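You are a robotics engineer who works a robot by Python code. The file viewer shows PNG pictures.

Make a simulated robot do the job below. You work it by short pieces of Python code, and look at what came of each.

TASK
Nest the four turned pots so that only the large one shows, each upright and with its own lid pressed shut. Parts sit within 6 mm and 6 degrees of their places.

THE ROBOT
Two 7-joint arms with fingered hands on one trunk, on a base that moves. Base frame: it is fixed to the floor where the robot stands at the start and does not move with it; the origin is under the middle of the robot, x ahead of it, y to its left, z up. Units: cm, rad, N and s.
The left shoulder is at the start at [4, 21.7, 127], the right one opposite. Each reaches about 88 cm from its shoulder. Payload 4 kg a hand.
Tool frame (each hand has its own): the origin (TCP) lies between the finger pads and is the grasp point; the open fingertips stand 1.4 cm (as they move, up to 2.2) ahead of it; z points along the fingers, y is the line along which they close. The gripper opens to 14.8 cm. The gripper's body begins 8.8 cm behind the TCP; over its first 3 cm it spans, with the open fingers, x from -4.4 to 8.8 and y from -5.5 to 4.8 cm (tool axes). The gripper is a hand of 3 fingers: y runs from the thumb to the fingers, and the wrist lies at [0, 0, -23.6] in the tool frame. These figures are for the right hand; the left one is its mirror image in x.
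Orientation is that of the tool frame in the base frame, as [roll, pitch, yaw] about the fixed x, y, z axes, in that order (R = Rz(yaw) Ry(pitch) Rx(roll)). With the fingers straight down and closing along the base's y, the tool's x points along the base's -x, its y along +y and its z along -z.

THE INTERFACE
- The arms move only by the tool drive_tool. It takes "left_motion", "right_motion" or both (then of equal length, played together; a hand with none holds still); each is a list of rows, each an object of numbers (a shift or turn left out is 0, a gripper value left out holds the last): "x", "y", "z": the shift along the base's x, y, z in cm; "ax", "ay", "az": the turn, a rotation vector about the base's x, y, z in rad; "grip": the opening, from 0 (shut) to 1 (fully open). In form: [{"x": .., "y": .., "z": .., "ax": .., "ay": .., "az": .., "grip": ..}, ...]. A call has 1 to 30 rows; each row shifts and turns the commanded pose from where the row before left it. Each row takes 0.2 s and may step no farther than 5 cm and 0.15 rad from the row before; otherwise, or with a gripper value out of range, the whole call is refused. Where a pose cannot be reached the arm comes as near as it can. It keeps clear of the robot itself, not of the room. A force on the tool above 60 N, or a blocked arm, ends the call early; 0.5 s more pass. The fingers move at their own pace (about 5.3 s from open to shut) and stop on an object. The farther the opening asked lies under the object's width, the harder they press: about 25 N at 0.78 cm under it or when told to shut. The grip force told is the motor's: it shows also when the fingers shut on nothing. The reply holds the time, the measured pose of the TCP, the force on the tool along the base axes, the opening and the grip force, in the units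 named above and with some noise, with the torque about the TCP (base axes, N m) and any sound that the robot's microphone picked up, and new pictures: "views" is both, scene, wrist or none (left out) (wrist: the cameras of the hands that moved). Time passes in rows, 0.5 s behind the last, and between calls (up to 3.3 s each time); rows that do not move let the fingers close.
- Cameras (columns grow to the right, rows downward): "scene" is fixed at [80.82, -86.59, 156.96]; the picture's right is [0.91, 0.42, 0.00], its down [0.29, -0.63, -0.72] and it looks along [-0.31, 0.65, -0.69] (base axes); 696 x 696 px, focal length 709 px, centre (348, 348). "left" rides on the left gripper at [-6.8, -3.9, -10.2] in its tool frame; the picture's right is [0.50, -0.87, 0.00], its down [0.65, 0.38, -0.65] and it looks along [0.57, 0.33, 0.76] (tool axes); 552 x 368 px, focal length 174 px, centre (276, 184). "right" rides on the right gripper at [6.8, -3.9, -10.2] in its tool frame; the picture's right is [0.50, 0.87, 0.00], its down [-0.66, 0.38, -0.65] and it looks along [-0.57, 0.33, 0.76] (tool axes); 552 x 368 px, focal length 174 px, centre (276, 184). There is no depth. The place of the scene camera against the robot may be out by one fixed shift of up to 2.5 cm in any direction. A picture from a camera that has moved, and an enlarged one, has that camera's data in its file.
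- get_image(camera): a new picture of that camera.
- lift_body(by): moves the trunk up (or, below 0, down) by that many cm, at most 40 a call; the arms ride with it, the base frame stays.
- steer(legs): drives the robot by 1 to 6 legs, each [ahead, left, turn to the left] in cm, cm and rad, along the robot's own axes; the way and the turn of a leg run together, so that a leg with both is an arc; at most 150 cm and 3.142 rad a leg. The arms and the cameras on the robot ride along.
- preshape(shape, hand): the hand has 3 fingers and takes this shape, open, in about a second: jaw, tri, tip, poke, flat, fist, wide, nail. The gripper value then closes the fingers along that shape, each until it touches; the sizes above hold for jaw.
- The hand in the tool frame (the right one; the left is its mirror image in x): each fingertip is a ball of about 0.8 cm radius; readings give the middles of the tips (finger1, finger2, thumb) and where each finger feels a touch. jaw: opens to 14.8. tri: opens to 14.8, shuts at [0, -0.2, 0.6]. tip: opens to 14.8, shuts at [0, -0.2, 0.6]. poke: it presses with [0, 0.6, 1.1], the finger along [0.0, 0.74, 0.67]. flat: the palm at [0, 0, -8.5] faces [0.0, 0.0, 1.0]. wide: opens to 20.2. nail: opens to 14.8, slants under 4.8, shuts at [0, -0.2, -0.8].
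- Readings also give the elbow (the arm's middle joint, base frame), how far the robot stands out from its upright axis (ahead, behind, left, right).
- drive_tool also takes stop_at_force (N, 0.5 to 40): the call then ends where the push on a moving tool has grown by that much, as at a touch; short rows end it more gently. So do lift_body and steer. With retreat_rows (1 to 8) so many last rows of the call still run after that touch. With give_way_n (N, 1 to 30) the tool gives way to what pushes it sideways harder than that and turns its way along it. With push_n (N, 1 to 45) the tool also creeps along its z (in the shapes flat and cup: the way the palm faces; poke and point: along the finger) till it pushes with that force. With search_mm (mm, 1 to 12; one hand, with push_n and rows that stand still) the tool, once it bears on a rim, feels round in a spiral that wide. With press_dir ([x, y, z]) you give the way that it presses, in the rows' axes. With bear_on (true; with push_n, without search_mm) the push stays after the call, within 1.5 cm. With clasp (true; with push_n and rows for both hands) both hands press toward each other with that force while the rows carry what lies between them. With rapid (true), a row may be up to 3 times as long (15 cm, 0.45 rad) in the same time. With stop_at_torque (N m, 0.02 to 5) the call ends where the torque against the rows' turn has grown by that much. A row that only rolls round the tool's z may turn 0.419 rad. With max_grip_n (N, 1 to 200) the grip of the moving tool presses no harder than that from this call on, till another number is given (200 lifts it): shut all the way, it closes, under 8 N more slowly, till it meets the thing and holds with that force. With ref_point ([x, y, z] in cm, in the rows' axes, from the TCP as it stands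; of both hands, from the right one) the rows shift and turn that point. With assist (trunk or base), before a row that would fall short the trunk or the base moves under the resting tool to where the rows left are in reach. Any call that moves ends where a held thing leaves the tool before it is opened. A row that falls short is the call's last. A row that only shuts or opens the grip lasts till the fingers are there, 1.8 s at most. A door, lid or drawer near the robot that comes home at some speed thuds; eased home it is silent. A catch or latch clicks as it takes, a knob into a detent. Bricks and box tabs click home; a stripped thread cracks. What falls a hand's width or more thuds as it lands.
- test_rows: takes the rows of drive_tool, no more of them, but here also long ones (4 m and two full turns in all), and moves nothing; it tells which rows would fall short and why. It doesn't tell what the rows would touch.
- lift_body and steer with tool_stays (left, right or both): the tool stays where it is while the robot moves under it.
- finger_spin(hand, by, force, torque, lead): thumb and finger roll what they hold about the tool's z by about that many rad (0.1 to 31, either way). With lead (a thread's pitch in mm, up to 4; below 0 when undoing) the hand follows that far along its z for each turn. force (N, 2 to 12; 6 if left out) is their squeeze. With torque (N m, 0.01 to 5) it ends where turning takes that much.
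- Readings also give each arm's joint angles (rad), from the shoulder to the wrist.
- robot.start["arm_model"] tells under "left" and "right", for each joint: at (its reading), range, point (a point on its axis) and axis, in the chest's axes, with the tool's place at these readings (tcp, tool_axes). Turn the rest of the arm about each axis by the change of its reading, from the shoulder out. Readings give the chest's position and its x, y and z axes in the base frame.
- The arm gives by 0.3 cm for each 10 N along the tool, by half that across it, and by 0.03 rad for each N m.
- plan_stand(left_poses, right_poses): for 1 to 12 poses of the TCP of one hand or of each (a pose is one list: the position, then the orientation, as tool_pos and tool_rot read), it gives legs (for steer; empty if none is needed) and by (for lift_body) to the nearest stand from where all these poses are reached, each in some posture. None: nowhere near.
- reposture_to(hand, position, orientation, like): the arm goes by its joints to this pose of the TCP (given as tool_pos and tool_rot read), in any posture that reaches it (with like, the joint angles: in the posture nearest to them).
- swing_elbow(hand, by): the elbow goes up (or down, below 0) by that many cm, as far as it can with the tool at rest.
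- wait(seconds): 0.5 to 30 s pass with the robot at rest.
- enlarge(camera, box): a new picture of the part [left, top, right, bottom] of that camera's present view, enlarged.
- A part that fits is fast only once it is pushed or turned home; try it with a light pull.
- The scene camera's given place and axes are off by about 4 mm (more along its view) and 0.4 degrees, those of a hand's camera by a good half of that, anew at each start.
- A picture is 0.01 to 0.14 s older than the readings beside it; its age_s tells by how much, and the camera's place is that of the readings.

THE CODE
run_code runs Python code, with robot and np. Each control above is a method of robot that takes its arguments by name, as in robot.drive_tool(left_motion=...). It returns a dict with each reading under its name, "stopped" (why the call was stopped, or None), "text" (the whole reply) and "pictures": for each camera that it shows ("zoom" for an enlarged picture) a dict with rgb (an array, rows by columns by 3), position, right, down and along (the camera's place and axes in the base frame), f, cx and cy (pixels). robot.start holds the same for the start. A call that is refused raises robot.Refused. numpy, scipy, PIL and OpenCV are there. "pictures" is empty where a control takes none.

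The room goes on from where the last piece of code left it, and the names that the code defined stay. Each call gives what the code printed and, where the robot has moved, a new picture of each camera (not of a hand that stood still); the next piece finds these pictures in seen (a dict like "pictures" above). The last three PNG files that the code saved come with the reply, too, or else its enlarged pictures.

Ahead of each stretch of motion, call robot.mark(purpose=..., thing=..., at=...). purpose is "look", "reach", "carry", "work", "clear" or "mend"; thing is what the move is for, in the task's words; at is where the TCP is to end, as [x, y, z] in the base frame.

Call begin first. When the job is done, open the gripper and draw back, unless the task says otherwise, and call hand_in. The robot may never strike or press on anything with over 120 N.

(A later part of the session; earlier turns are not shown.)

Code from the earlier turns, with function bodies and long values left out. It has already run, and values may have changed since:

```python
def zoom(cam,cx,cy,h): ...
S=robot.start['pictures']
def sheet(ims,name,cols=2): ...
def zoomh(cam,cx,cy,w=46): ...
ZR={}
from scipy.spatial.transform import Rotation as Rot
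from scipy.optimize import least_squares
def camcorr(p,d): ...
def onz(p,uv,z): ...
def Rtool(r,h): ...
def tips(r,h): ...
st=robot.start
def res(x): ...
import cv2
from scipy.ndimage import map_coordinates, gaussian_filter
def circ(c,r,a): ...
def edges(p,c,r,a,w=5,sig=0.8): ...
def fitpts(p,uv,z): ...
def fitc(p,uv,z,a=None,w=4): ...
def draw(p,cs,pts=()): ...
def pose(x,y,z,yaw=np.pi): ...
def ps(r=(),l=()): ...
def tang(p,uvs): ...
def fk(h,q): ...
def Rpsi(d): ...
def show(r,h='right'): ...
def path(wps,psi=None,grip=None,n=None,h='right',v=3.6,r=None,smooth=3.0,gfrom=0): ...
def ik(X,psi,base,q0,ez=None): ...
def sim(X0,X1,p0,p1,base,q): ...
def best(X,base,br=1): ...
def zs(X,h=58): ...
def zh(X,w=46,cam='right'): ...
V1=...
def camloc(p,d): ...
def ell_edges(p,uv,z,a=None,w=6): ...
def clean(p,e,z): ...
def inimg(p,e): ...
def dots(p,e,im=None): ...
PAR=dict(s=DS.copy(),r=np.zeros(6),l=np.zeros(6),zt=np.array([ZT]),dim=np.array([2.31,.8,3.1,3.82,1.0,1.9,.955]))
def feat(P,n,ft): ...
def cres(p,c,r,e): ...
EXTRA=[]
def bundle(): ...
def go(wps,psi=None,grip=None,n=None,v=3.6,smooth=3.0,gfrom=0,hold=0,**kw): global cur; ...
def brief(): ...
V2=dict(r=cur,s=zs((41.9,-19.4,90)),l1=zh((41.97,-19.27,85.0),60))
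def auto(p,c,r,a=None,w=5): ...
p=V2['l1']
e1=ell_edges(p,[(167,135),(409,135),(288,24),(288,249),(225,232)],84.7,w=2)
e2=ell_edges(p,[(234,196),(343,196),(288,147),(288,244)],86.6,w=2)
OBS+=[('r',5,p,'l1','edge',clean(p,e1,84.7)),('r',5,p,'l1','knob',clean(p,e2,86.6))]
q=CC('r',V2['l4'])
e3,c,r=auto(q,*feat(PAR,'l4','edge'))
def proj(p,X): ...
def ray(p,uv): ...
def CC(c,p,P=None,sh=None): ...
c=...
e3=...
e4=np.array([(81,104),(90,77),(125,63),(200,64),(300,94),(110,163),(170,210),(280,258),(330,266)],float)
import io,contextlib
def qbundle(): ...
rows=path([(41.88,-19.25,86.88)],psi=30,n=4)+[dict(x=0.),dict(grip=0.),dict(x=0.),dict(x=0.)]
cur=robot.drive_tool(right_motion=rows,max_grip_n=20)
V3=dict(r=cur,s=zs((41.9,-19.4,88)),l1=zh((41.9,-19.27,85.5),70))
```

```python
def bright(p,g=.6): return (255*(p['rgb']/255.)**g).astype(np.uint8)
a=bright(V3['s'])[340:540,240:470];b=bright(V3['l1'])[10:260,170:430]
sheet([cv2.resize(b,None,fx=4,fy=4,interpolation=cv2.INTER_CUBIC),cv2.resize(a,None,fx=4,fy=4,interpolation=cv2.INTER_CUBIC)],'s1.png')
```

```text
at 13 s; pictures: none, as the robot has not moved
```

View /workdir/runs/start0/s1.png

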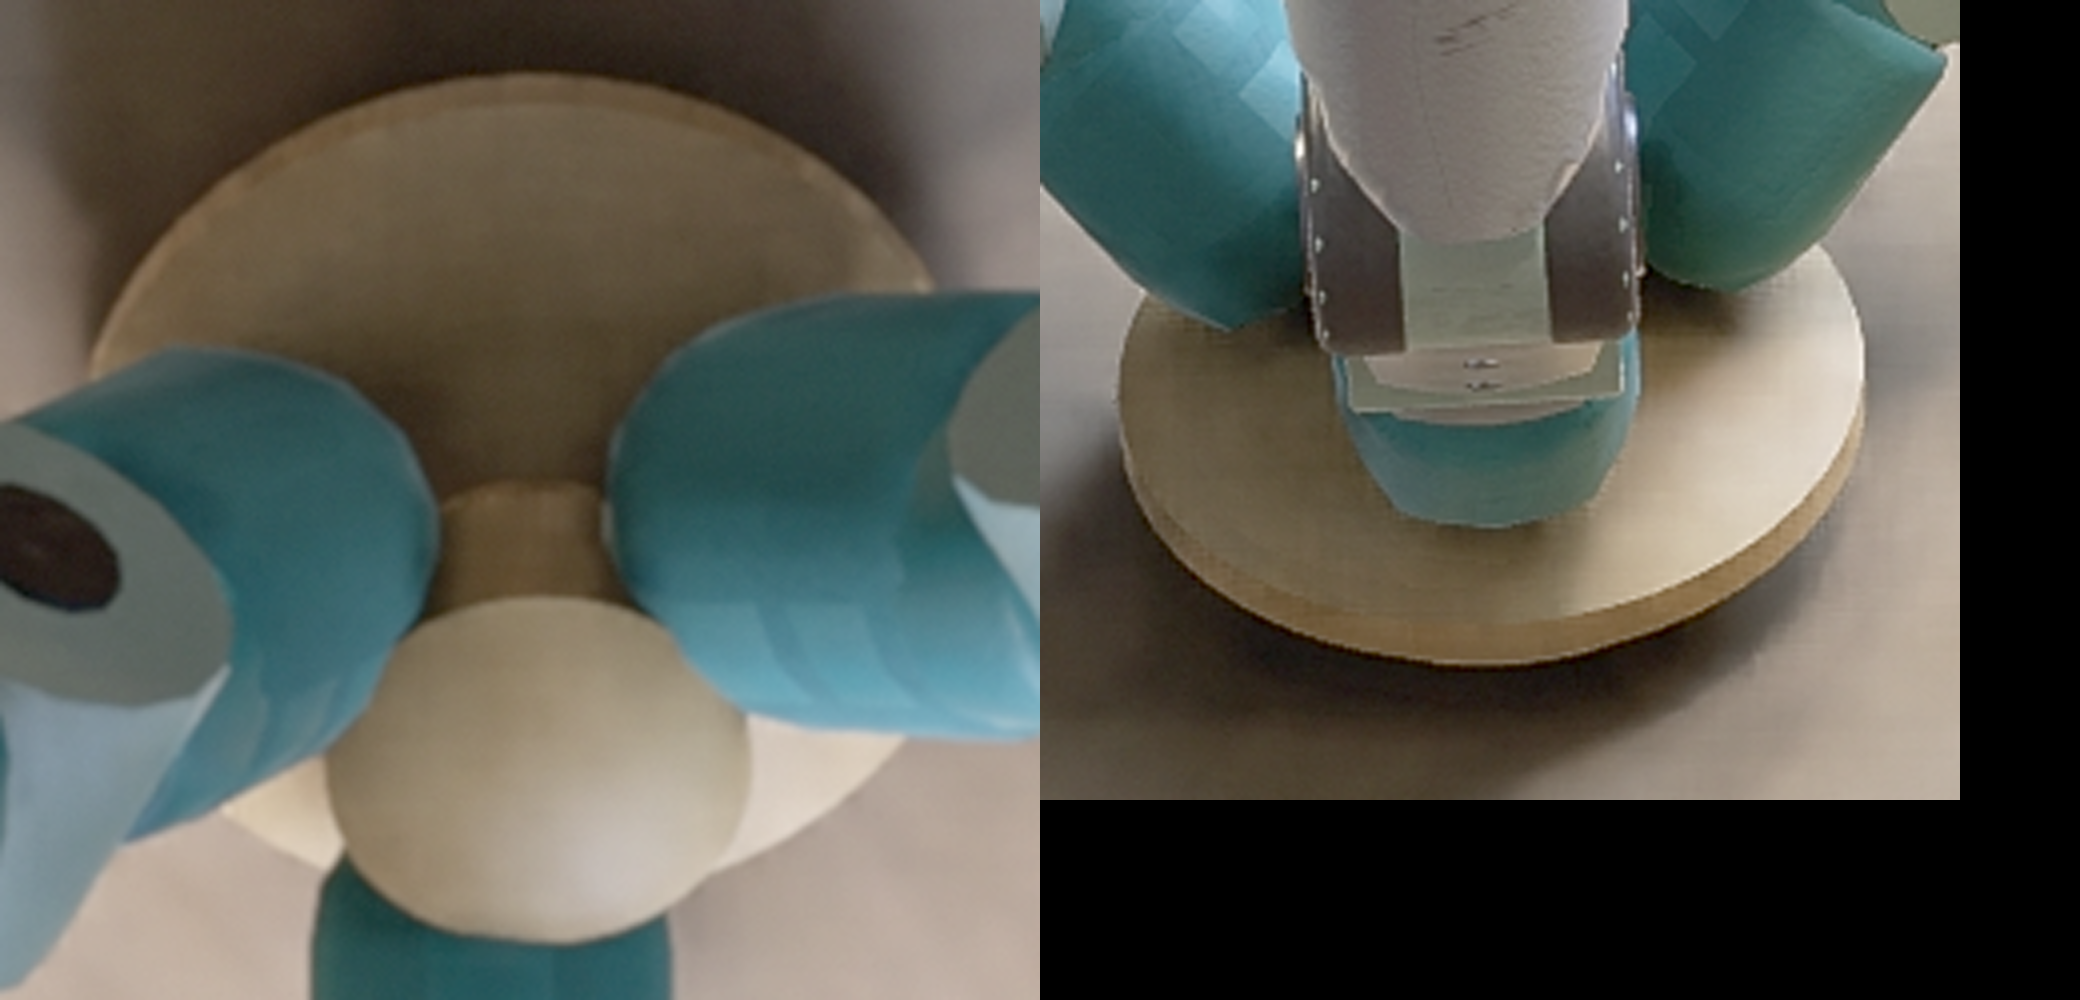

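```python
def Rt(x): return Rot.from_rotvec([x[3],x[4],0]).as_matrix()
def lidcam(p,x):
    R=Rt(x).T;q=dict(p);q['position']=R@(p['position']-x[:3])
    for k in('right','down','along'):q[k]=R@p[k]
    return q
def lidfit(obs,x0,prior=None):
    def f(x):
        o=[cres(lidcam(p,x),np.array([0,0,h]),r,e)*np.sqrt(min(1,12/len(e))) for p,h,r,e in obs if len(e)]
        if prior is not None:o.append(prior(x))
        return np.concatenate(o)
    s_=least_squares(f,x0,loss='soft_l1',f_scale=.5,x_scale=[1,1,1,.3,.3])
    return s_.x,np.median(abs(s_.fun)),np.sqrt(np.diag(np.linalg.pinv(s_.jac.T@s_.jac)))*.5
def teal(p):
    im=gaussian_filter(p['rgb'].astype(float),(1,1,0));return cv2.dilate((im[...,1]>im[...,0]*1.0+1).astype(np.uint8),np.ones((11,11)))>0
def lidauto(cams,R,x0,ws=(5,3,2),prior=None,extra=(),knob=True,low=True):
    x=np.array(x0,float);M=[teal(p) for p in cams]
    for w in ws:
        obs=[]
        for p,mk in zip(cams,M):
            q=lidcam(p,x);a0=np.arctan2(q['position'][1],q['position'][0]);full=np.linspace(-np.pi,np.pi,120,endpoint=False);near=np.linspace(-1.1,1.1,45)
            hand=p['rgb'].shape[0]<400
            for h,r,a in [(0,R,full if w<=3 else full[abs(full)>1.4])]+[(-.3,R,near)]*low+[(1.9,.953,full[::2])]*(hand and knob)+[(h,r,near) for h,r in extra]:
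                e,g=edges(q,np.array([0,0,h]),r,a+a0,w);e=inimg(p,e[g>3]);e=e[~mk[e[:,1].astype(int),e[:,0].astype(int)]]
                obs.append((p,h,r,e))
        x,m,sd=lidfit(obs,x,prior)
    ims=[]
    for p in cams:
        q=lidcam(p,x);q['rgb']=bright(p,.7);im=draw(q,[((0,0,0),R),((0,0,1.9),.953)])
        for o in obs:
            if o[0] is p:dots(p,o[3],im)
        ims.append(im)
    print('lid at',x[:3].round(2),'tilt deg',np.degrees(x[3:]).round(1),'res',round(m,2),'sd',sd[:3].round(3),np.degrees(sd[3:]).round(2))
    return x,ims
def inhand(x,r=None):
    r=r or cur;R=Rtool(r,'right');o=R.T@(x[:3]-r['right_tool_pos']);n=R.T@Rt(x)[:,2];print('in hand',o.round(2),n.round(3));return o,n
def fromhand(o,n,r=None):
    r=r or cur;R=Rtool(r,'right');n=R@n;return np.r_[r['right_tool_pos']+R@o,-n[1],n[0]]
ph=CC('r',V3['l1']);psn=CC('s',V3['s'])
H=lambda l:np.array(l,float)/4+[170,10];Sx=lambda l:(np.array(l,float)-[1040,0])/4+[240,340]
obs=[(ph,-.3,2.307,H([(530,72),(330,114),(200,200),(750,115),(860,200)])),(ph,0,2.307,H([(540,103),(270,838),(800,824),(880,760)])),(ph,1.9,.953,H([(540,596),(326,770),(751,770),(550,945),(400,902),(690,890)])),
(psn,0,2.307,Sx([(1118,400),(1865,360),(1480,622),(1750,545),(1840,275),(1135,315)])),(psn,-.3,2.307,Sx([(1480,665),(1250,615),(1750,590)]))]
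x,m,sd=lidfit(obs,[41.9,-19.2,84.8,0,0]);print(x,m,sd)
x,ims=lidauto([psn,ph],2.307,x,ws=(2,2));IH=inhand(x);sheet(ims,'s2.png')
```

```text
[ 41.61901188 -18.9447753   84.79167451  -0.00157595  -0.01318364] 1.0005570879492613 [0.01274073 0.01293032 0.01699617 0.00405866 0.00755539]
lid at [ 41.61 -18.95  84.8 ] tilt deg [-0.3 -0.8] res 0.48 sd [0.005 0.005 0.008] [0.18 0.2 ]
in hand [0.01 0.36 2.01] [ 0.012  0.013 -1.   ]
at 13 s; pictures: s2.png
```

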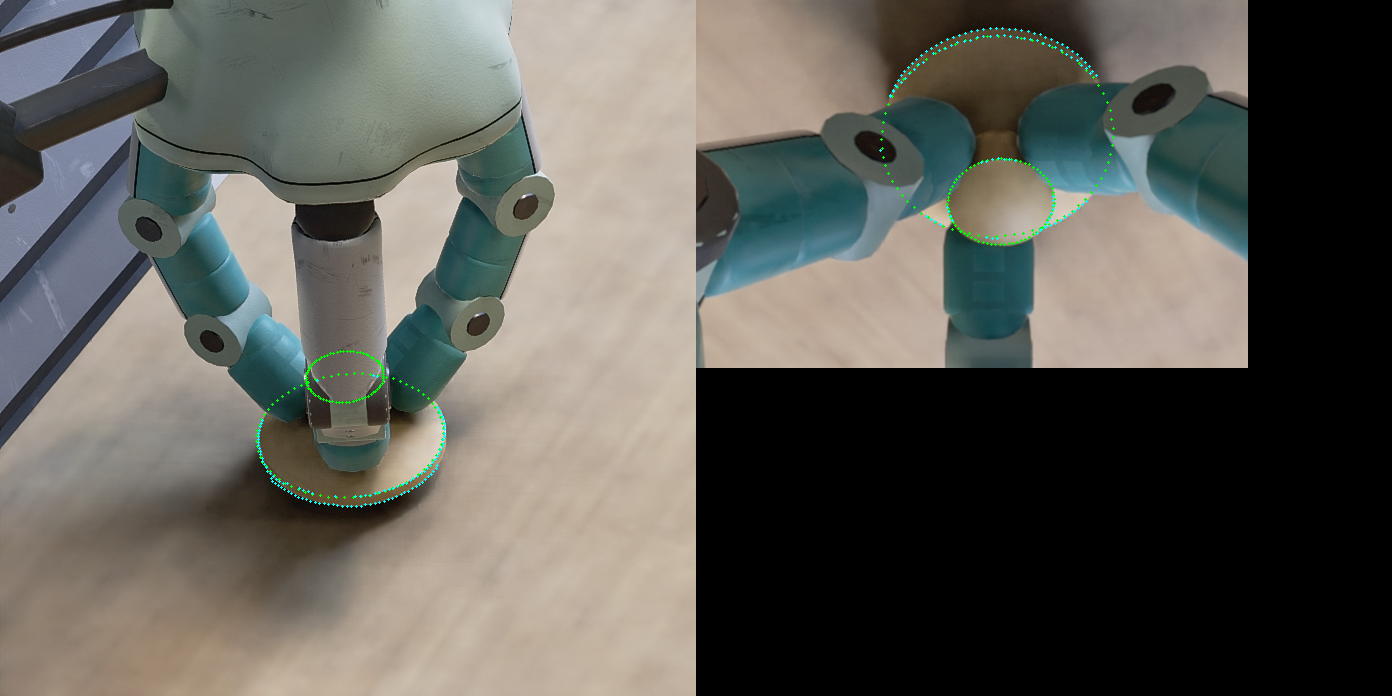

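```python
print('leg foot',onz(CC('r',ZR['d']),np.array([(284,47),(326,71)],float),0).round(1))
print('chair',onz(CC('s',S['scene']),np.array([(3,418)],float),0).round(1),onz(CC('l',S['left']),np.array([(457,170),(447,180),(450,210),(442,245),(445,283)],float),0).round(0))
for uv in [(187,553),(197,557),(212,562),(228,695),(245,693)]:
    p=CC('s',S['scene']);d=ray(p,np.array(uv,float));print(uv,[(p['position']+d*(y-p['position'][1])/d[1]).round(1) for y in(-50,-46)])
print(robot.test_rows(right_motion=path([(41.8,-19.3,92),(58,-27,102)],psi=30))['text'])
```

```text
leg foot [[ 39.2 -50.    0. ]
 [ 38.7 -44.2   0. ]]
chair [[-65.5  -6.5   0. ]] [[-117. -110.    0.]
 [-126. -103.    0.]
 [-181. -109.    0.]
 [-267. -104.    0.]
 [-439. -116.    0.]]
(187, 553) [array([ 40.9, -50. ,  70. ]), array([ 36.3, -46. ,  60.5])]
(197, 557) [array([ 42.5, -50. ,  70.1]), array([ 38.2, -46. ,  60.7])]
(212, 562) [array([ 44.9, -50. ,  70.7]), array([ 40.9, -46. ,  61.3])]
(228, 695) [array([ 40.4, -50. ,  20. ]), array([ 35.8, -46. ,   5.1])]
(245, 693) [array([ 44.7, -50. ,  25.8]), array([ 40.6, -46. ,  11.5])]
every row is in reach
right fingertips at the last pose, as now bent (base frame): [[56.5, -27.0, 101.5], [58.7, -25.7, 101.5], [58.6, -28.0, 101.5]]
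at 13 s; pictures: scene
```

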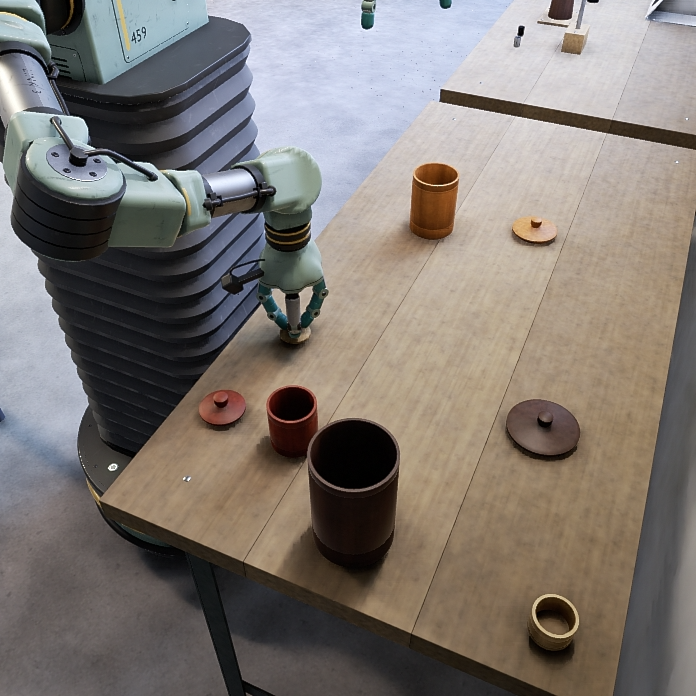

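```python
robot.mark(purpose='carry',thing='lid of the small pot',at=[86.7,-47.8,89.3])
go([(41.8,-19.3,92),(60,-28,99)],psi=30)
def leg(X,Y,hd):
    x,y,h=cur['robot x, y, heading'];th=np.radians(hd)-h
    v=Rot.from_euler('z',-h-th/2).apply([X-x,Y-y,0])/np.sinc(th/2/np.pi);return [[float(v[0]),float(v[1]),float(th)]]
if cur['stopped'] is None and cur['right_grip_width']>1:
    print(leg(8,-25,60));cur=robot.steer(legs=leg(8,-25,60),tool_stays='right');brief()
```

```text
t: 15.3
right_tool_pos: [60.13, -27.98, 99.03]
right_tool_rot: [-3.137, 0.004, -2.619]
right_wrist_force: [0.0, 0.2, -0.4]
right_wrist_torque: [-0.01, 0.0, -0.01]
right_grip_width: 1.47
right_gripper_force: 20.5
right_fingertips: [[1.31, 0.83, 0.56], [-1.28, 0.83, 0.55], [-0.07, -1.09, 0.46]]
right_touch: [[0.83, 0.69, 0.46], [-0.82, 0.56, 0.45], [0.01, -0.69, 0.53]]
right_joint angles: [1.613, 0.637, -1.787, 1.255, -1.99, 1.667, 1.152]
right_elbow: [35.1, -40.84, 127.47]
right joints allow a turn about the tool's z of: [1.92, -4.189]
trunk travel left (down, up): [-43.9, 6.6]
robot x, y, heading: [-0.49, -0.26, 0.002]
--
[[-5.2801968104290715, -26.872010283788626, 1.0451975511965976]]
t: 24.4
right_tool_pos: [60.2, -26.59, 99.03]
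right_tool_rot: [-3.138, 0.003, -2.597]
right_wrist_force: [-0.4, -0.2, 0.6]
right_wrist_torque: [0.04, 0.0, 0.0]
right_grip_width: 1.46
right_gripper_force: 19.2
right_fingertips: [[1.31, 0.83, 0.56], [-1.28, 0.83, 0.55], [-0.07, -1.09, 0.46]]
right_touch: [[0.88, 0.59, 0.5], [-0.87, 0.73, 0.44], [0.02, -0.6, 0.48]]
right_joint angles: [1.621, 1.826, -1.775, 2.363, -2.246, 1.772, 2.087]
right_elbow: [57.76, -54.41, 126.05]
trunk travel left (down, up): [-43.9, 6.7]
robot x, y, heading: [8.53, -24.22, 1.062]
--
at 24 s; pictures: scene, right, left
```

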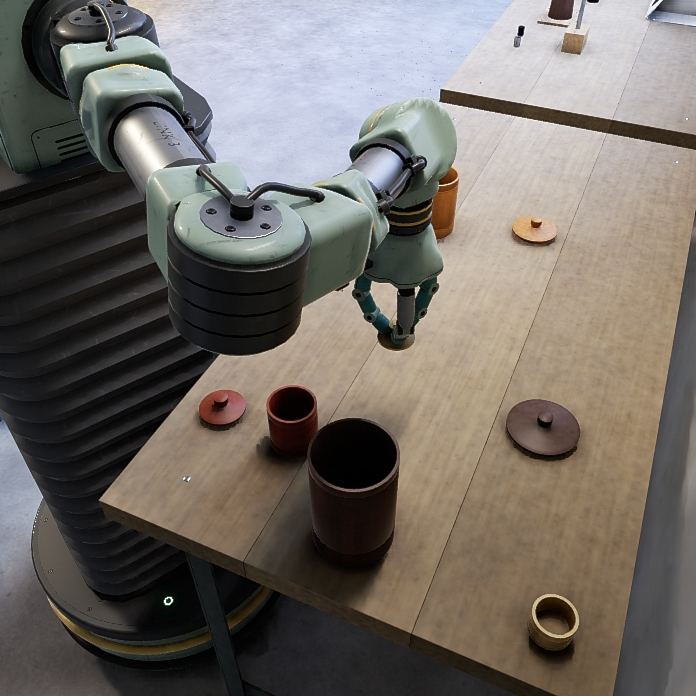

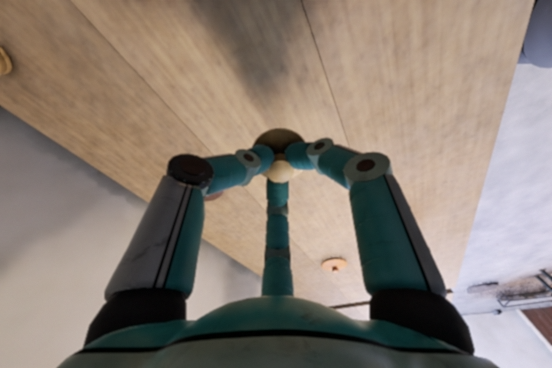

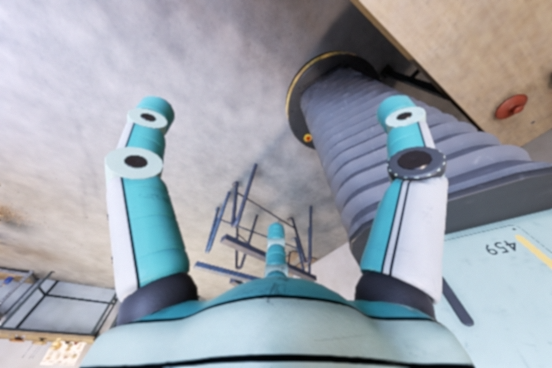

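```python
def look(X,w=70,h=58):
    return CC('s',zs(X,h)),CC('r',zh(X,w))
x0=fromhand(*IH);psn,ph=look(x0[:3]+[0,0,.7])
xh,i1=lidauto([ph],2.307,x0);IH=inhand(xh)
xs,i2=lidauto([psn],2.307,xh,ws=(8,5,3,2),prior=lambda x:(x[2:]-xh[2:])/[.01,.002,.002]);print('scene-hand',(xs-xh).round(2))
sheet(i2+i1,'s1.png')
def tcp_for(X,psi): return np.array(X)-Rpsi(psi)@IH[0]
T=tcp_for([*PAR['p1'],88.6],-55);print(T)
print(robot.test_rows(right_motion=path([T+[-2,1.5,4],T],psi=-55)+[dict(z=-1.6)])['text'])
```

```text
lid at [ 60.15 -26.1   97.03] tilt deg [-0.2  0.4] res 0.17 sd [0.005 0.008 0.016] [0.15 0.24]
in hand [-0.2   0.45  2.  ] [-0.011 -0.003 -1.   ]
lid at [ 60.11 -25.98  97.03] tilt deg [-0.2  0.3] res 0.1 sd [0.004 0.007 0.005] [0.06 0.07]
scene-hand [-0.03  0.13  0.    0.   -0.  ]
[ 86.12088878 -47.55974083  90.60338431]
every row is in reach
right fingertips at the last pose, as now bent (base frame): [[86.0, -46.0, 88.6], [87.4, -48.1, 88.6], [85.1, -48.1, 88.6]]
at 24 s; pictures: scene, s1.png
```

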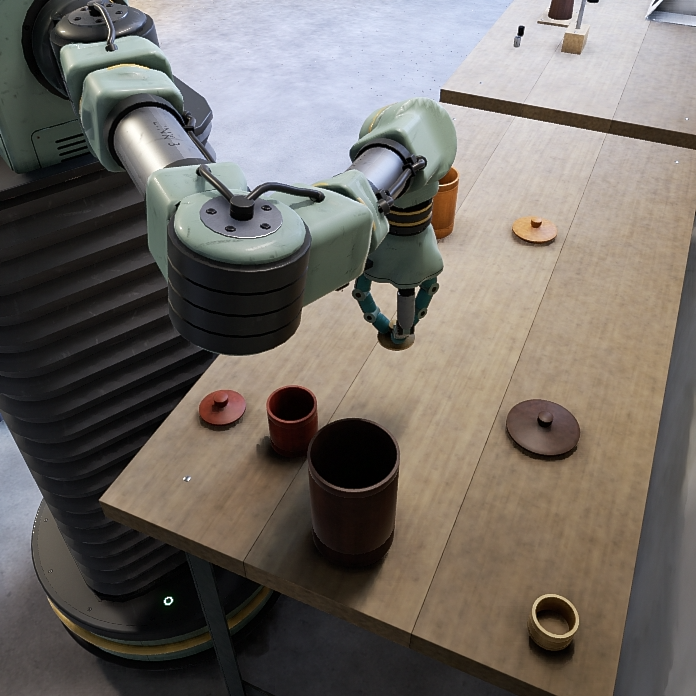

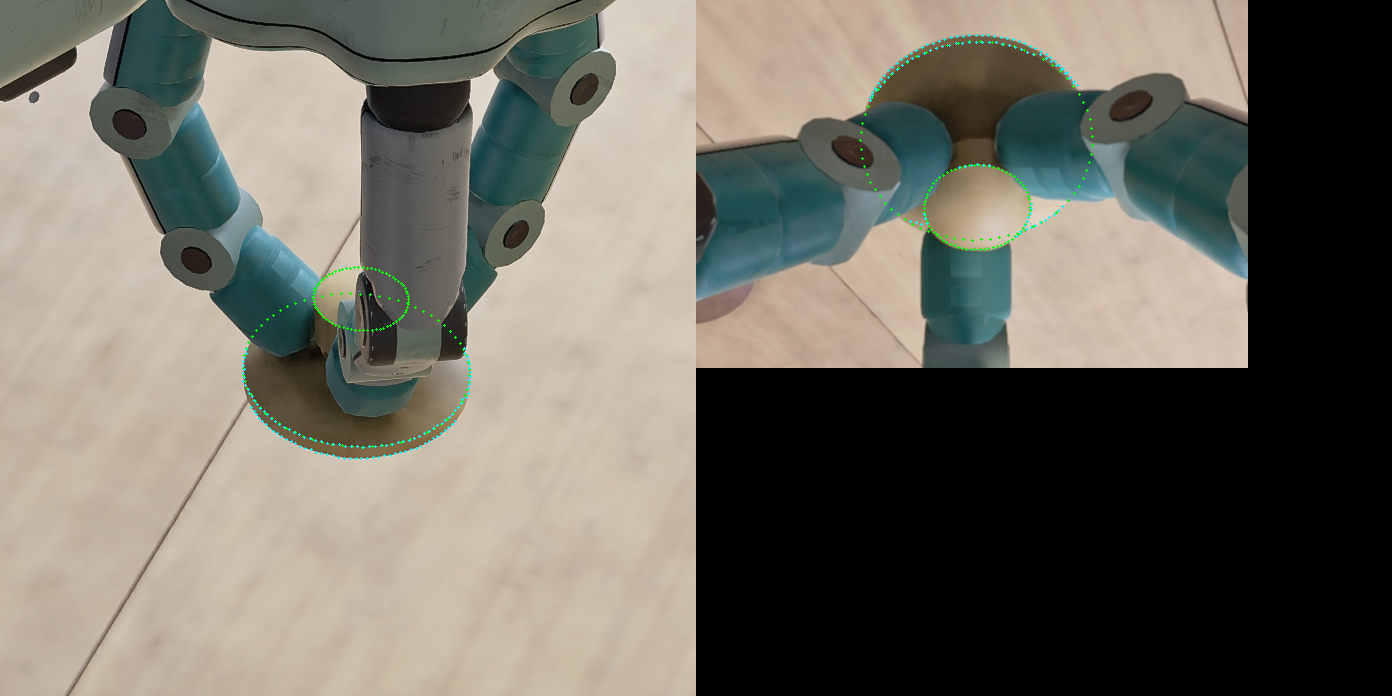

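```python
g=robot.get_image(camera='right');print([k for k in g],g['text'])
def camtool(p,r):
    R=Rtool(r,'right');return (R.T@(p['position']-r['right_tool_pos'])).round(2),(R.T@np.stack([p['right'],p['down'],p['along']],1)).T.round(4).tolist()
print(camtool(g['pictures']['right'],cur));print(camtool(cur['pictures']['right'],cur) if 'right' in cur['pictures'] else '')
for V in (V1,V2,V3):print(camtool(V['l1'],V['r']))
print(camtool(S['right'],st))
go([T+[-2,1.5,4],T],psi=-55)
x0=fromhand(*IH);psn,ph=look(x0[:3]-[0,0,.7])
xh,i1=lidauto([ph],2.307,x0);inhand(xh)
xs,i2=lidauto([psn],2.307,xh,ws=(8,5,3,2),prior=lambda x:(x[2:]-xh[2:])/[.01,.002,.002]);print('scene-hand',(xs-xh).round(2))
sheet(i2+i1+[draw(p,[feat(PAR,'p1','rim'),feat(PAR,'p1','base')]) for p in(psn,ph)],'s1.png')
```

```text
['stopped', 'text', 'taken', 'pictures'] taken
(array([  6.82,  -3.85, -10.17]), [[0.4992, 0.8665, -0.0003], [-0.6552, 0.3772, -0.6545], [-0.5669, 0.3269, 0.756]])

(array([  6.92,  -3.86, -10.  ]), [[0.4991, 0.8666, 0.0009], [-0.6544, 0.3775, -0.6552], [-0.5682, 0.3263, 0.7555]])
(array([  6.94,  -3.73, -10.11]), [[0.4998, 0.8662, 0.0005], [-0.655, 0.3783, -0.6541], [-0.5667, 0.3267, 0.7564]])
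(array([  7.06,  -3.9 , -10.17]), [[0.4991, 0.8666, -0.0017], [-0.6563, 0.3766, -0.6538], [-0.5659, 0.3274, 0.7567]])
(array([  6.9 ,  -4.  , -10.16]), [[0.5023, 0.8647, -0.0012], [-0.6543, 0.3791, -0.6543], [-0.5652, 0.3294, 0.7563]])
t: 28.8
right_tool_pos: [86.11, -47.45, 90.67]
right_tool_rot: [3.139, 0.007, 2.185]
right_wrist_force: [0.9, -0.4, -1.1]
right_wrist_torque: [0.0, 0.01, 0.01]
right_grip_width: 1.47
right_gripper_force: 19.8
right_fingertips: [[1.31, 0.83, 0.56], [-1.28, 0.83, 0.55], [-0.07, -1.09, 0.46]]
right_touch: [[0.88, 0.62, 0.54], [-0.89, 0.73, 0.5], [-0.1, -0.54, 0.48]]
right_joint angles: [1.864, 1.74, -2.274, 0.974, -1.78, 1.417, 2.402]
right_elbow: [59.69, -51.85, 123.89]
right joints allow a turn about the tool's z of: [0.524, -5.411]
trunk travel left (down, up): [-43.9, 6.7]
robot x, y, heading: [8.53, -24.21, 1.062]
--
lid at [ 86.47 -47.44  88.57] tilt deg [-2.9  6. ] res 0.75 sd [0.022 0.007 0.036] [0.32 0.23]
in hand [-0.18  0.3   2.1 ] [-0.026  0.116 -0.993]
lid at [ 86.51 -47.47  88.57] tilt deg [-2.9  6. ] res 0.54 sd [0.005 0.004 0.005] [0.06 0.06]
scene-hand [ 0.05 -0.03 -0.   -0.   -0.  ]
at 29 s; pictures: scene, right, s1.png
```

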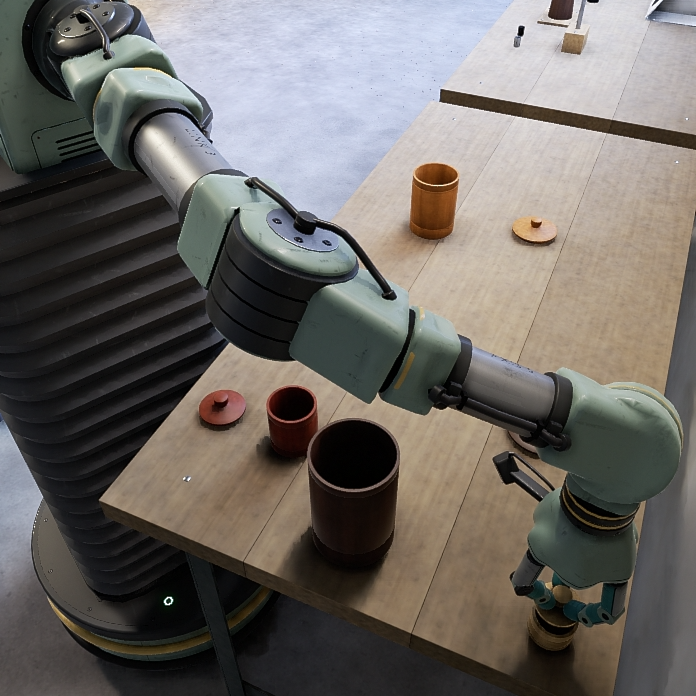

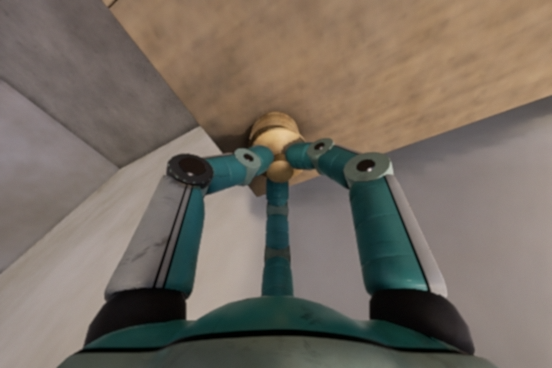

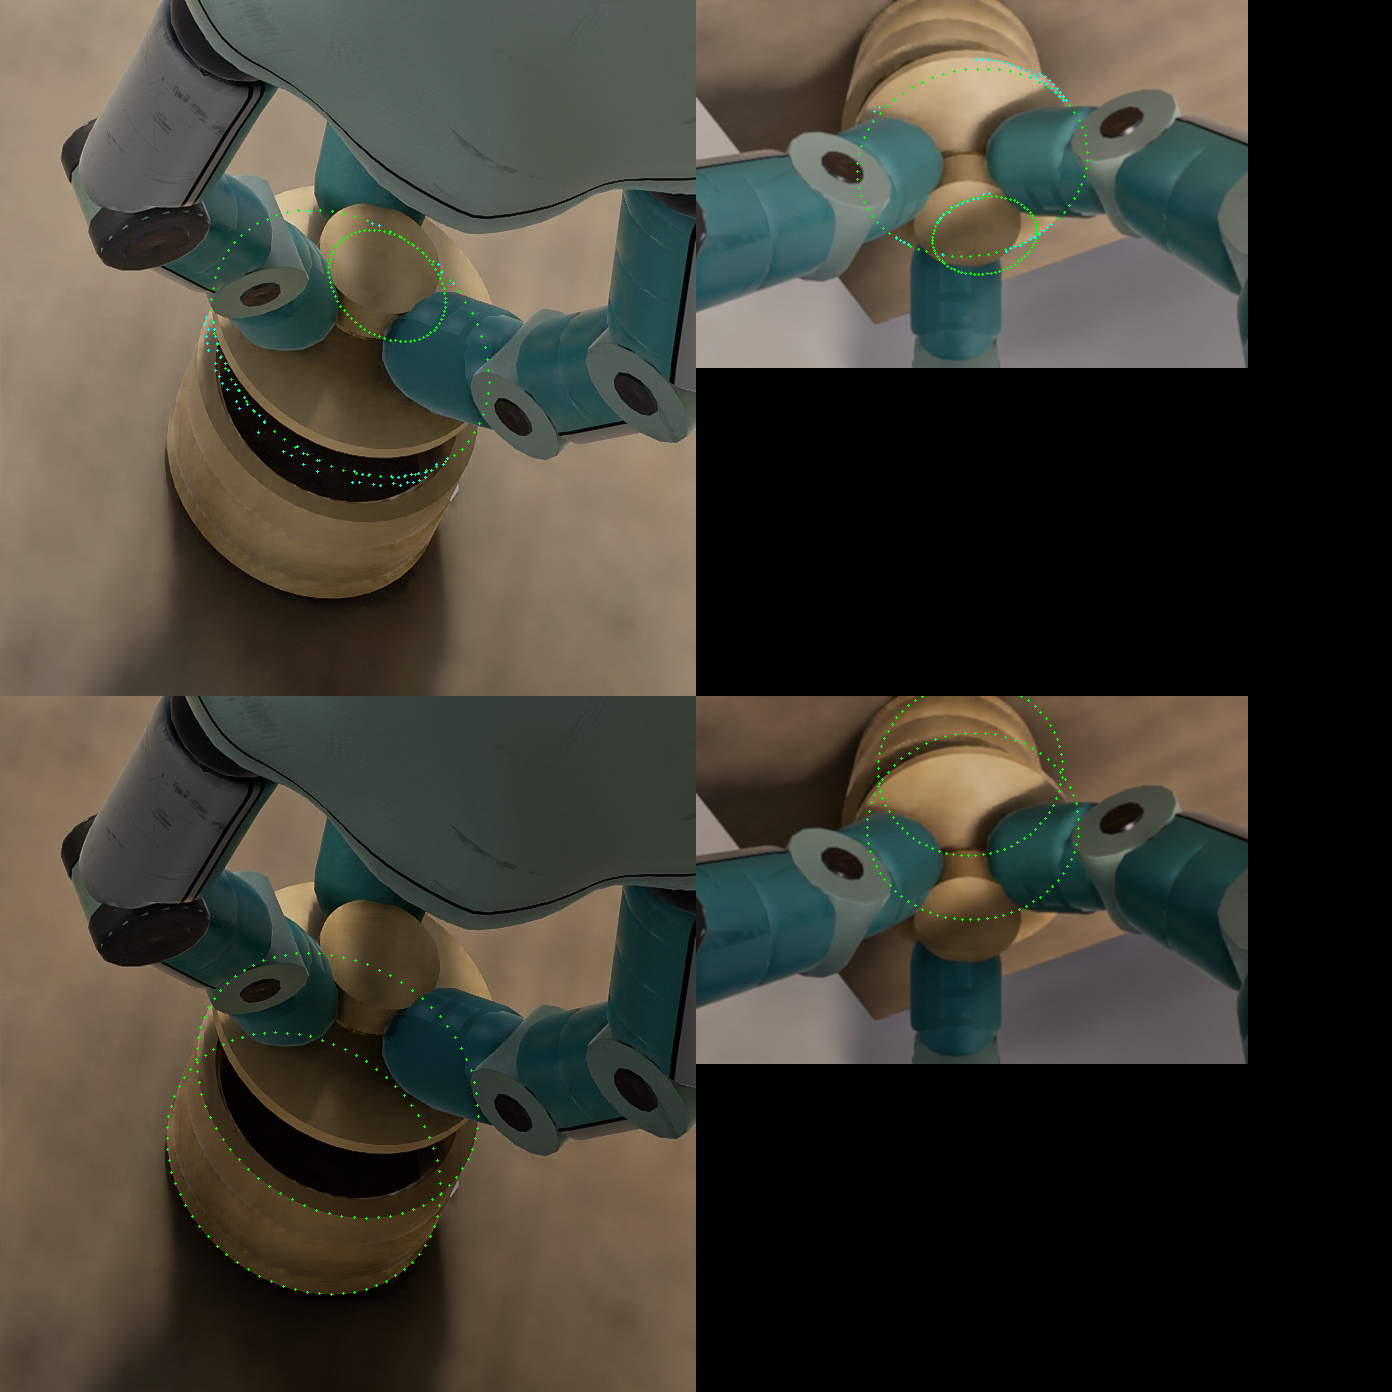

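```python
MC=np.array([[.5,.8660,0],[-.6549,.3781,-.6543],[-.5667,.3272,.7562]]).T
MC=Rot.from_matrix(MC).as_matrix();OC=np.array([6.84,-3.95,-10.17])
def sync():
    p=robot.get_image(camera='right')['pictures']['right'];B=np.stack([p['right'],p['down'],p['along']],1)
    R=Rot.from_matrix(B@MC.T);t=p['position']-R.as_matrix()@OC
    print('tcp by camera',t.round(2),'tilt',np.degrees(R.as_matrix()[:2,2]).round(2))
    cur['right_tool_pos']=t.tolist();cur['right_tool_rot']=R.as_euler('xyz').tolist()
def gradim(p):
    im=np.sqrt(p['rgb'].astype(float)*255);m=(~teal(p))[...,None]
    return gaussian_filter(im,(1,1,0),order=(0,1,0))*m,gaussian_filter(im,(1,1,0),order=(1,0,0))*m
def coarse(p,c,arcs,span=.8,step=.025,hide=None):
    gx,gy=gradim(p);a0=np.arctan2(*(p['position']-c)[1::-1])
    X=np.concatenate([circ(c+[0,0,h],r,a+a0) for h,r,a in arcs]);X2=np.concatenate([circ(c+[0,0,h],r,a+a0+1e-3) for h,r,a in arcs])
    t=proj(p,X2)-proj(p,X);t/=np.linalg.norm(t,axis=1)[:,None]
    g=np.arange(-span,span+1e-6,step);D=np.array([(a,b,0) for a in g for b in g]);U=np.floor(proj(p,X[None]+D[:,None])).astype(int)
    Hh,Ww=gx.shape[:2];ok=(U[...,0]>=0)&(U[...,0]<Ww)&(U[...,1]>=0)&(U[...,1]<Hh);u=np.clip(U[...,0],0,Ww-1);v=np.clip(U[...,1],0,Hh-1)
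    if hide is not None: ok&=~hide[v,u]
    gn=np.linalg.norm(gx[v,u]*t[None,:,1:2]-gy[v,u]*t[None,:,0:1],axis=-1);gt=np.linalg.norm(gx[v,u]*t[None,:,0:1]+gy[v,u]*t[None,:,1:2],axis=-1)
    sc=(np.sqrt(np.clip(gn-2*gt,0,12))*ok).sum(1);return D[sc.argmax()]
FULL=np.linspace(-np.pi,np.pi,90,endpoint=False);NEAR=np.linspace(-1.1,1.1,35)
def findlid(p,R,x0,**kw):
    x0=np.array(x0,float);x0[:3]+=coarse(p,x0[:3],[(0,R,FULL),(-.3,R,NEAR),(1.9,.953,FULL[::2])])
    return lidauto([p],R,x0,ws=(3,2,2),**kw)
def lidmask(p,x,R):
    m=np.zeros(p['rgb'].shape[:2],np.uint8);q=lidcam(p,x)
    for h,r in((0,R),(-.3,R),(1.9,.96),(1,.96),(-.8,R-.3)):cv2.fillPoly(m,[proj(q,circ([0,0,h],r,FULL)).astype(np.int32)],1)
    return cv2.dilate(m,np.ones((7,7)))>0
def rimedges(p,c,R,hide,span=.8):
    arcs=[(0,R,np.linspace(-1.9,1.9,90)),(0,R-.313,np.linspace(-1.9,1.9,90))]
    c=c+coarse(p,c,arcs,span=span,hide=hide);a0=np.arctan2(*(p['position']-c)[1::-1]);hide=hide|teal(p)
    for w in(2.5,2):
        ob=[]
        for h,r,a in arcs:
            e,g=edges(p,c,r,a+a0,w);e=inimg(p,e[g>2]);e=e[~hide[e[:,1].astype(int),e[:,0].astype(int)]]
            if len(e):ob.append((r,e))
        s_=least_squares(lambda q:np.concatenate([cres(p,np.r_[q,c[2]],r,e) for r,e in ob]),c[:2],loss='soft_l1',f_scale=.5);c=np.r_[s_.x,c[2]]
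    return c,np.concatenate([e for r,e in ob]),np.median(abs(s_.fun))
def measure(n,w=80,h=58):
    global IH,psn,ph
    sync();c,R=feat(PAR,n,'rim');x0=fromhand(*IH);psn,ph=look(x0[:3]-[0,0,.7],w,h)
    xh,i1=findlid(ph,R,x0);IH=inhand(xh)
    xs,i2=findlid(psn,R,xh,prior=lambda x:(x[2:]-xh[2:])/[.001,.01,.01])
    cs,es,m1=rimedges(psn,c,R,lidmask(psn,xs,R),.4);ch,eh,m2=rimedges(ph,c+(xh-xs)[:3]*[1,1,0],R,lidmask(ph,xh,R))
    for e,im in((es,i2[0]),(eh,i1[0])):
        for u in e:cv2.circle(im,(int(u[0]),int(u[1])),1,(255,0,0),-1)
    ds=cs-xs[:3];dh=ch-xh[:3]
    ks=(xs[:3]-psn['position']);ks=ks/ks[2];kh=ch-ph['position'];kh=kh/kh[2]
    dz=np.linalg.lstsq((ks-kh)[:2,None],(dh-ds)[:2],rcond=None)[0][0]
    print('rim scene',cs.round(2),'res',round(m1,2),round(m2,2),'| rim-lid scene',ds.round(2),'hand',dh.round(2),'| joint',(ds+ks*dz).round(2),(dh+kh*dz).round(2))
    global NS;NS+=1;sheet(i2+i1,'m%d.png'%NS)
    return (ds+ks*dz+dh+kh*dz)/2,xh,xs
NS=0
IH=(np.array([-.15,.4,2.0]),np.array([-.011,-.003,-1.]))
d,xh,xs=measure('p1')
```

```text
tcp by camera [ 85.91 -47.55  90.52] tilt [ 0.22 -0.2 ]
lid at [ 86.27 -47.52  88.59] tilt deg [-0.  -0.1] res 0.14 sd [0.008 0.006 0.016] [0.24 0.16]
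in hand [-0.17  0.31  1.93] [-0.003 -0.001 -1.   ]
lid at [ 86.5  -46.98  88.59] tilt deg [-0.2 -0. ] res 0.12 sd [0.003 0.003 0.   ] [0.17 0.2 ]
rim scene [ 86.61 -47.45  87.01] res 0.46 1.14 | rim-lid scene [ 0.11 -0.47 -1.59] hand [-0.67 -0.22 -1.59] | joint [ 0.16 -0.11 -2.21] [-0.37 -0.37 -2.21]
at 29 s; pictures: m1.png
```

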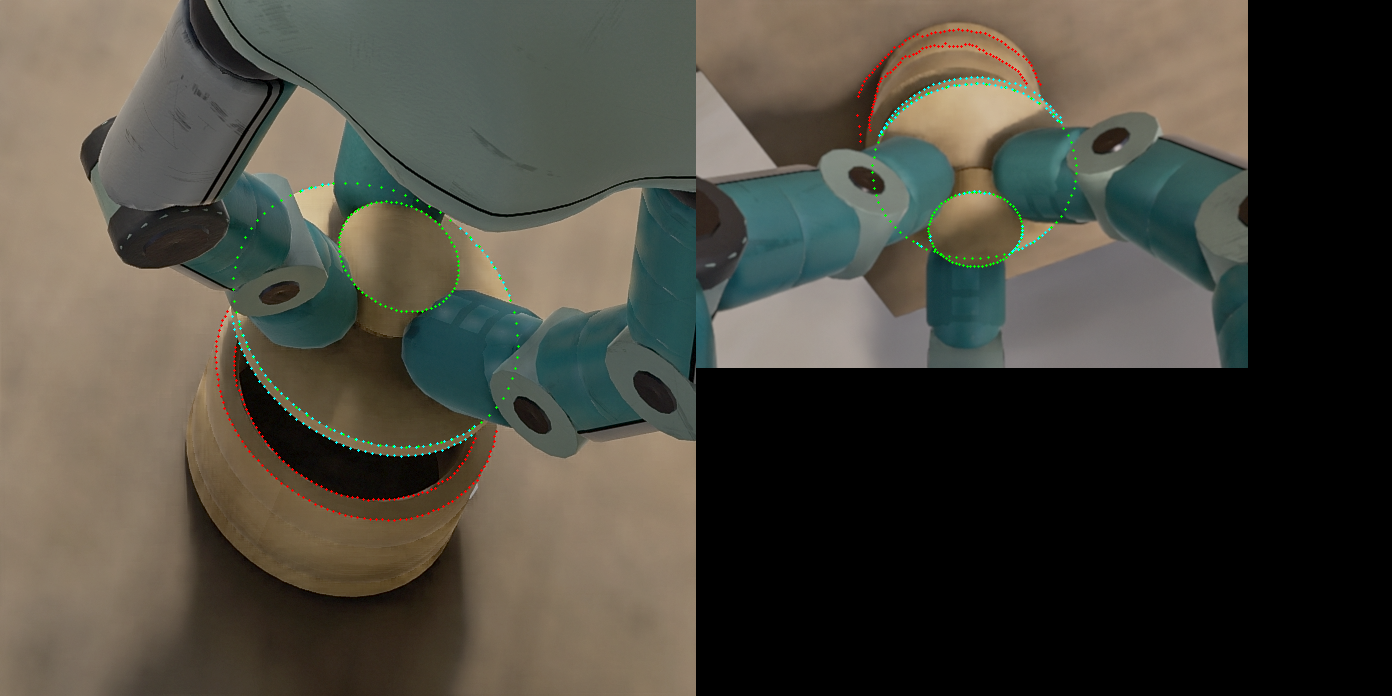

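```python
for i in range(3):
    g=robot.get_image(camera='right')['pictures']['right'];print(g['position'],g['along'],g['age_s'])
ph2=CC('r',zh(xh[:3]-[0,0,1.5],50));c,R=feat(PAR,'p1','rim')
ch,eh,m2=rimedges(ph2,c+(xh-xs)[:3]*[1,1,0],R,lidmask(ph2,xh,R),.25);print(ch-xh[:3],m2)
q=dict(ph2);q['rgb']=bright(ph2,.8)
im=draw(q,[(ch,R),(ch,R-.313),(ch-[0,0,2.9],R)])
sheet([cv2.resize(i,None,fx=2,fy=2,interpolation=cv2.INTER_CUBIC) for i in(q['rgb'],im)],'t1.png',1)
xs2,_=lidauto([psn],R,xs,ws=(2,2))
```

```text
[ 78.7  -44.2  100.65] [ 0.5969 -0.2771 -0.753 ] 0.1
[ 78.7  -44.2  100.65] [ 0.5969 -0.2771 -0.753 ] 0.1
[ 78.7  -44.2  100.65] [ 0.5969 -0.2771 -0.753 ] 0.1
[-0.1419202  -0.29309591 -1.58605491] 1.46178777499152
lid at [ 86.5  -47.01  88.64] tilt deg [-0.3  0. ] res 0.12 sd [0.011 0.081 0.142] [0.33 0.27]
at 29 s; pictures: t1.png
```

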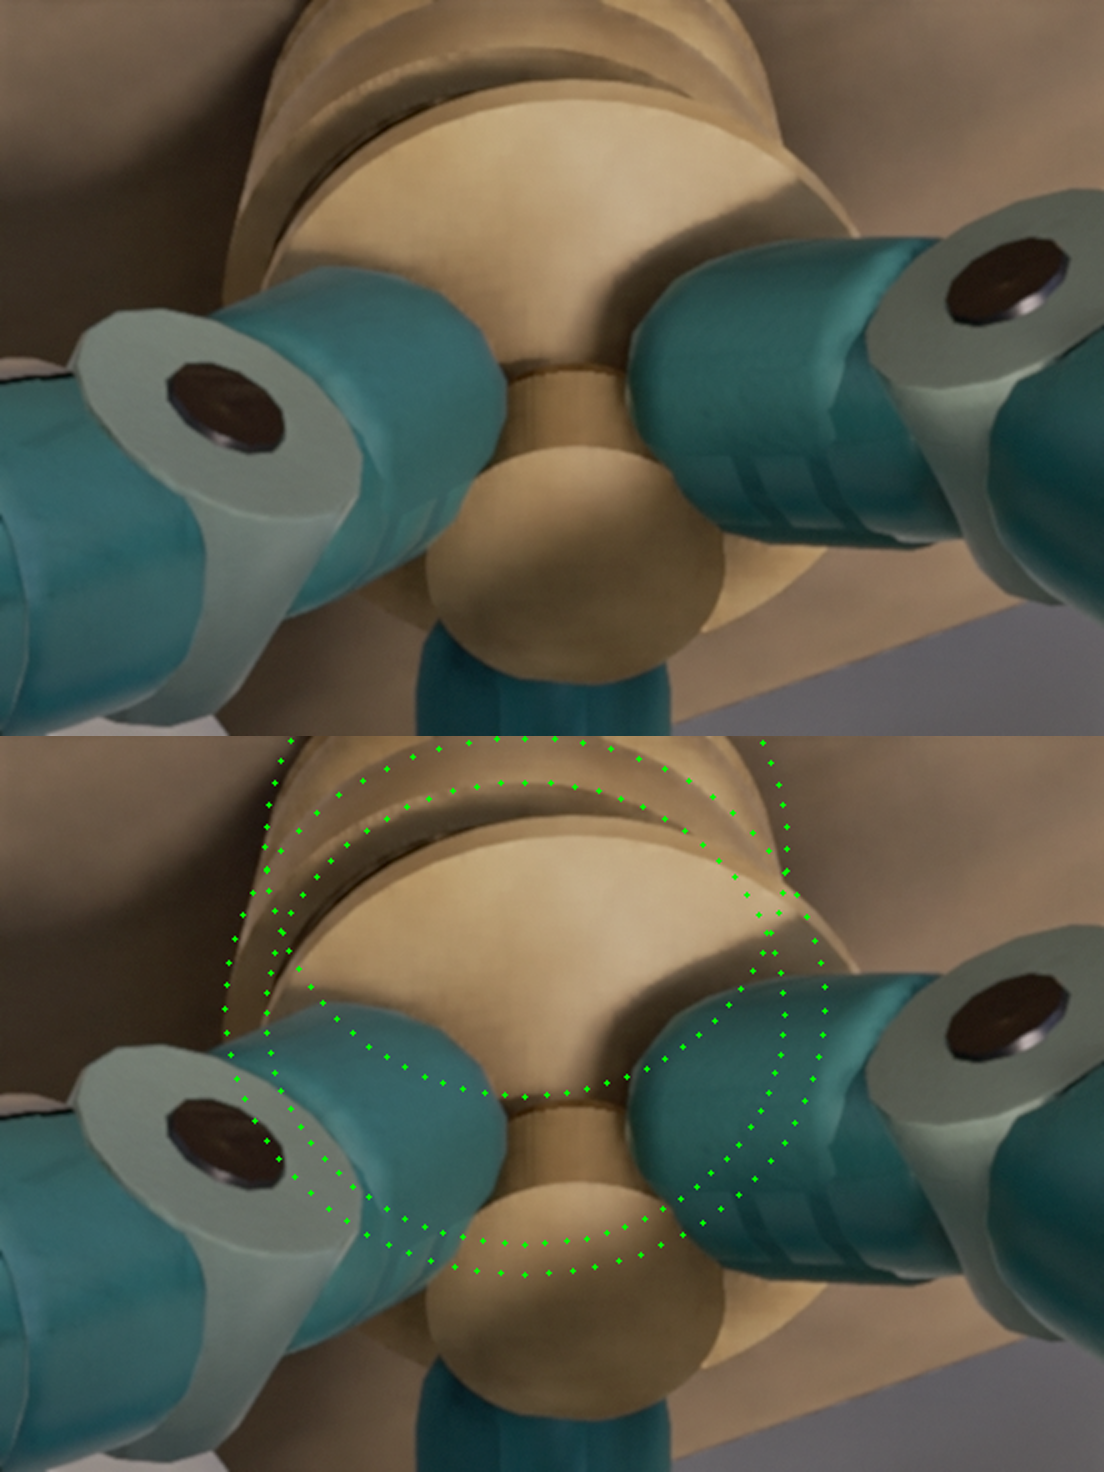

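```python
def joint(ds,dh,xs,ch):
    ks=(xs[:3]-psn['position']);ks=ks/ks[2];kh=ch-ph['position'];kh=kh/kh[2]
    dz=np.linalg.lstsq((ks-kh)[:2,None],(dh-ds)[:2],rcond=None)[0][0];print('scene',ds.round(2),'hand',dh.round(2),'joint',(ds+ks*dz).round(2),(dh+kh*dz).round(2));return (ds+ks*dz+dh+kh*dz)/2
ob=[(R,np.array([(530,46),(450,53),(400,68),(260,185),(232,255),(223,298),(620,58)])/2),(R-.313,np.array([(410,110),(350,148),(300,198),(275,240)])/2)]
s_=least_squares(lambda q:np.concatenate([cres(ph2,np.r_[q,c[2]],r,e) for r,e in ob]),c[:2]);ch=np.r_[s_.x,c[2]];print(s_.fun.round(1))
d=joint(np.array([86.61,-47.45,c[2]])-xs[:3],ch-xh[:3],xs,ch)
q=dict(ph);q['rgb']=bright(ph,.8)
sheet([cv2.resize(draw(q,[(ch,R),(ch,R-.313),(ch-[0,0,2.9],R)]),None,fx=2,fy=2,interpolation=cv2.INTER_CUBIC)],'t2.png',1)
```

```text
[ 0.3  0.2  0.2  0.8  0.8 -1.  -1.4  0.1  1.2 -0.3 -1.8]
scene [ 0.11 -0.47 -1.59] hand [ 0.12 -0.46 -1.59] joint [ 0.11 -0.47 -1.59] [ 0.12 -0.46 -1.59]
at 29 s; pictures: t2.png
```

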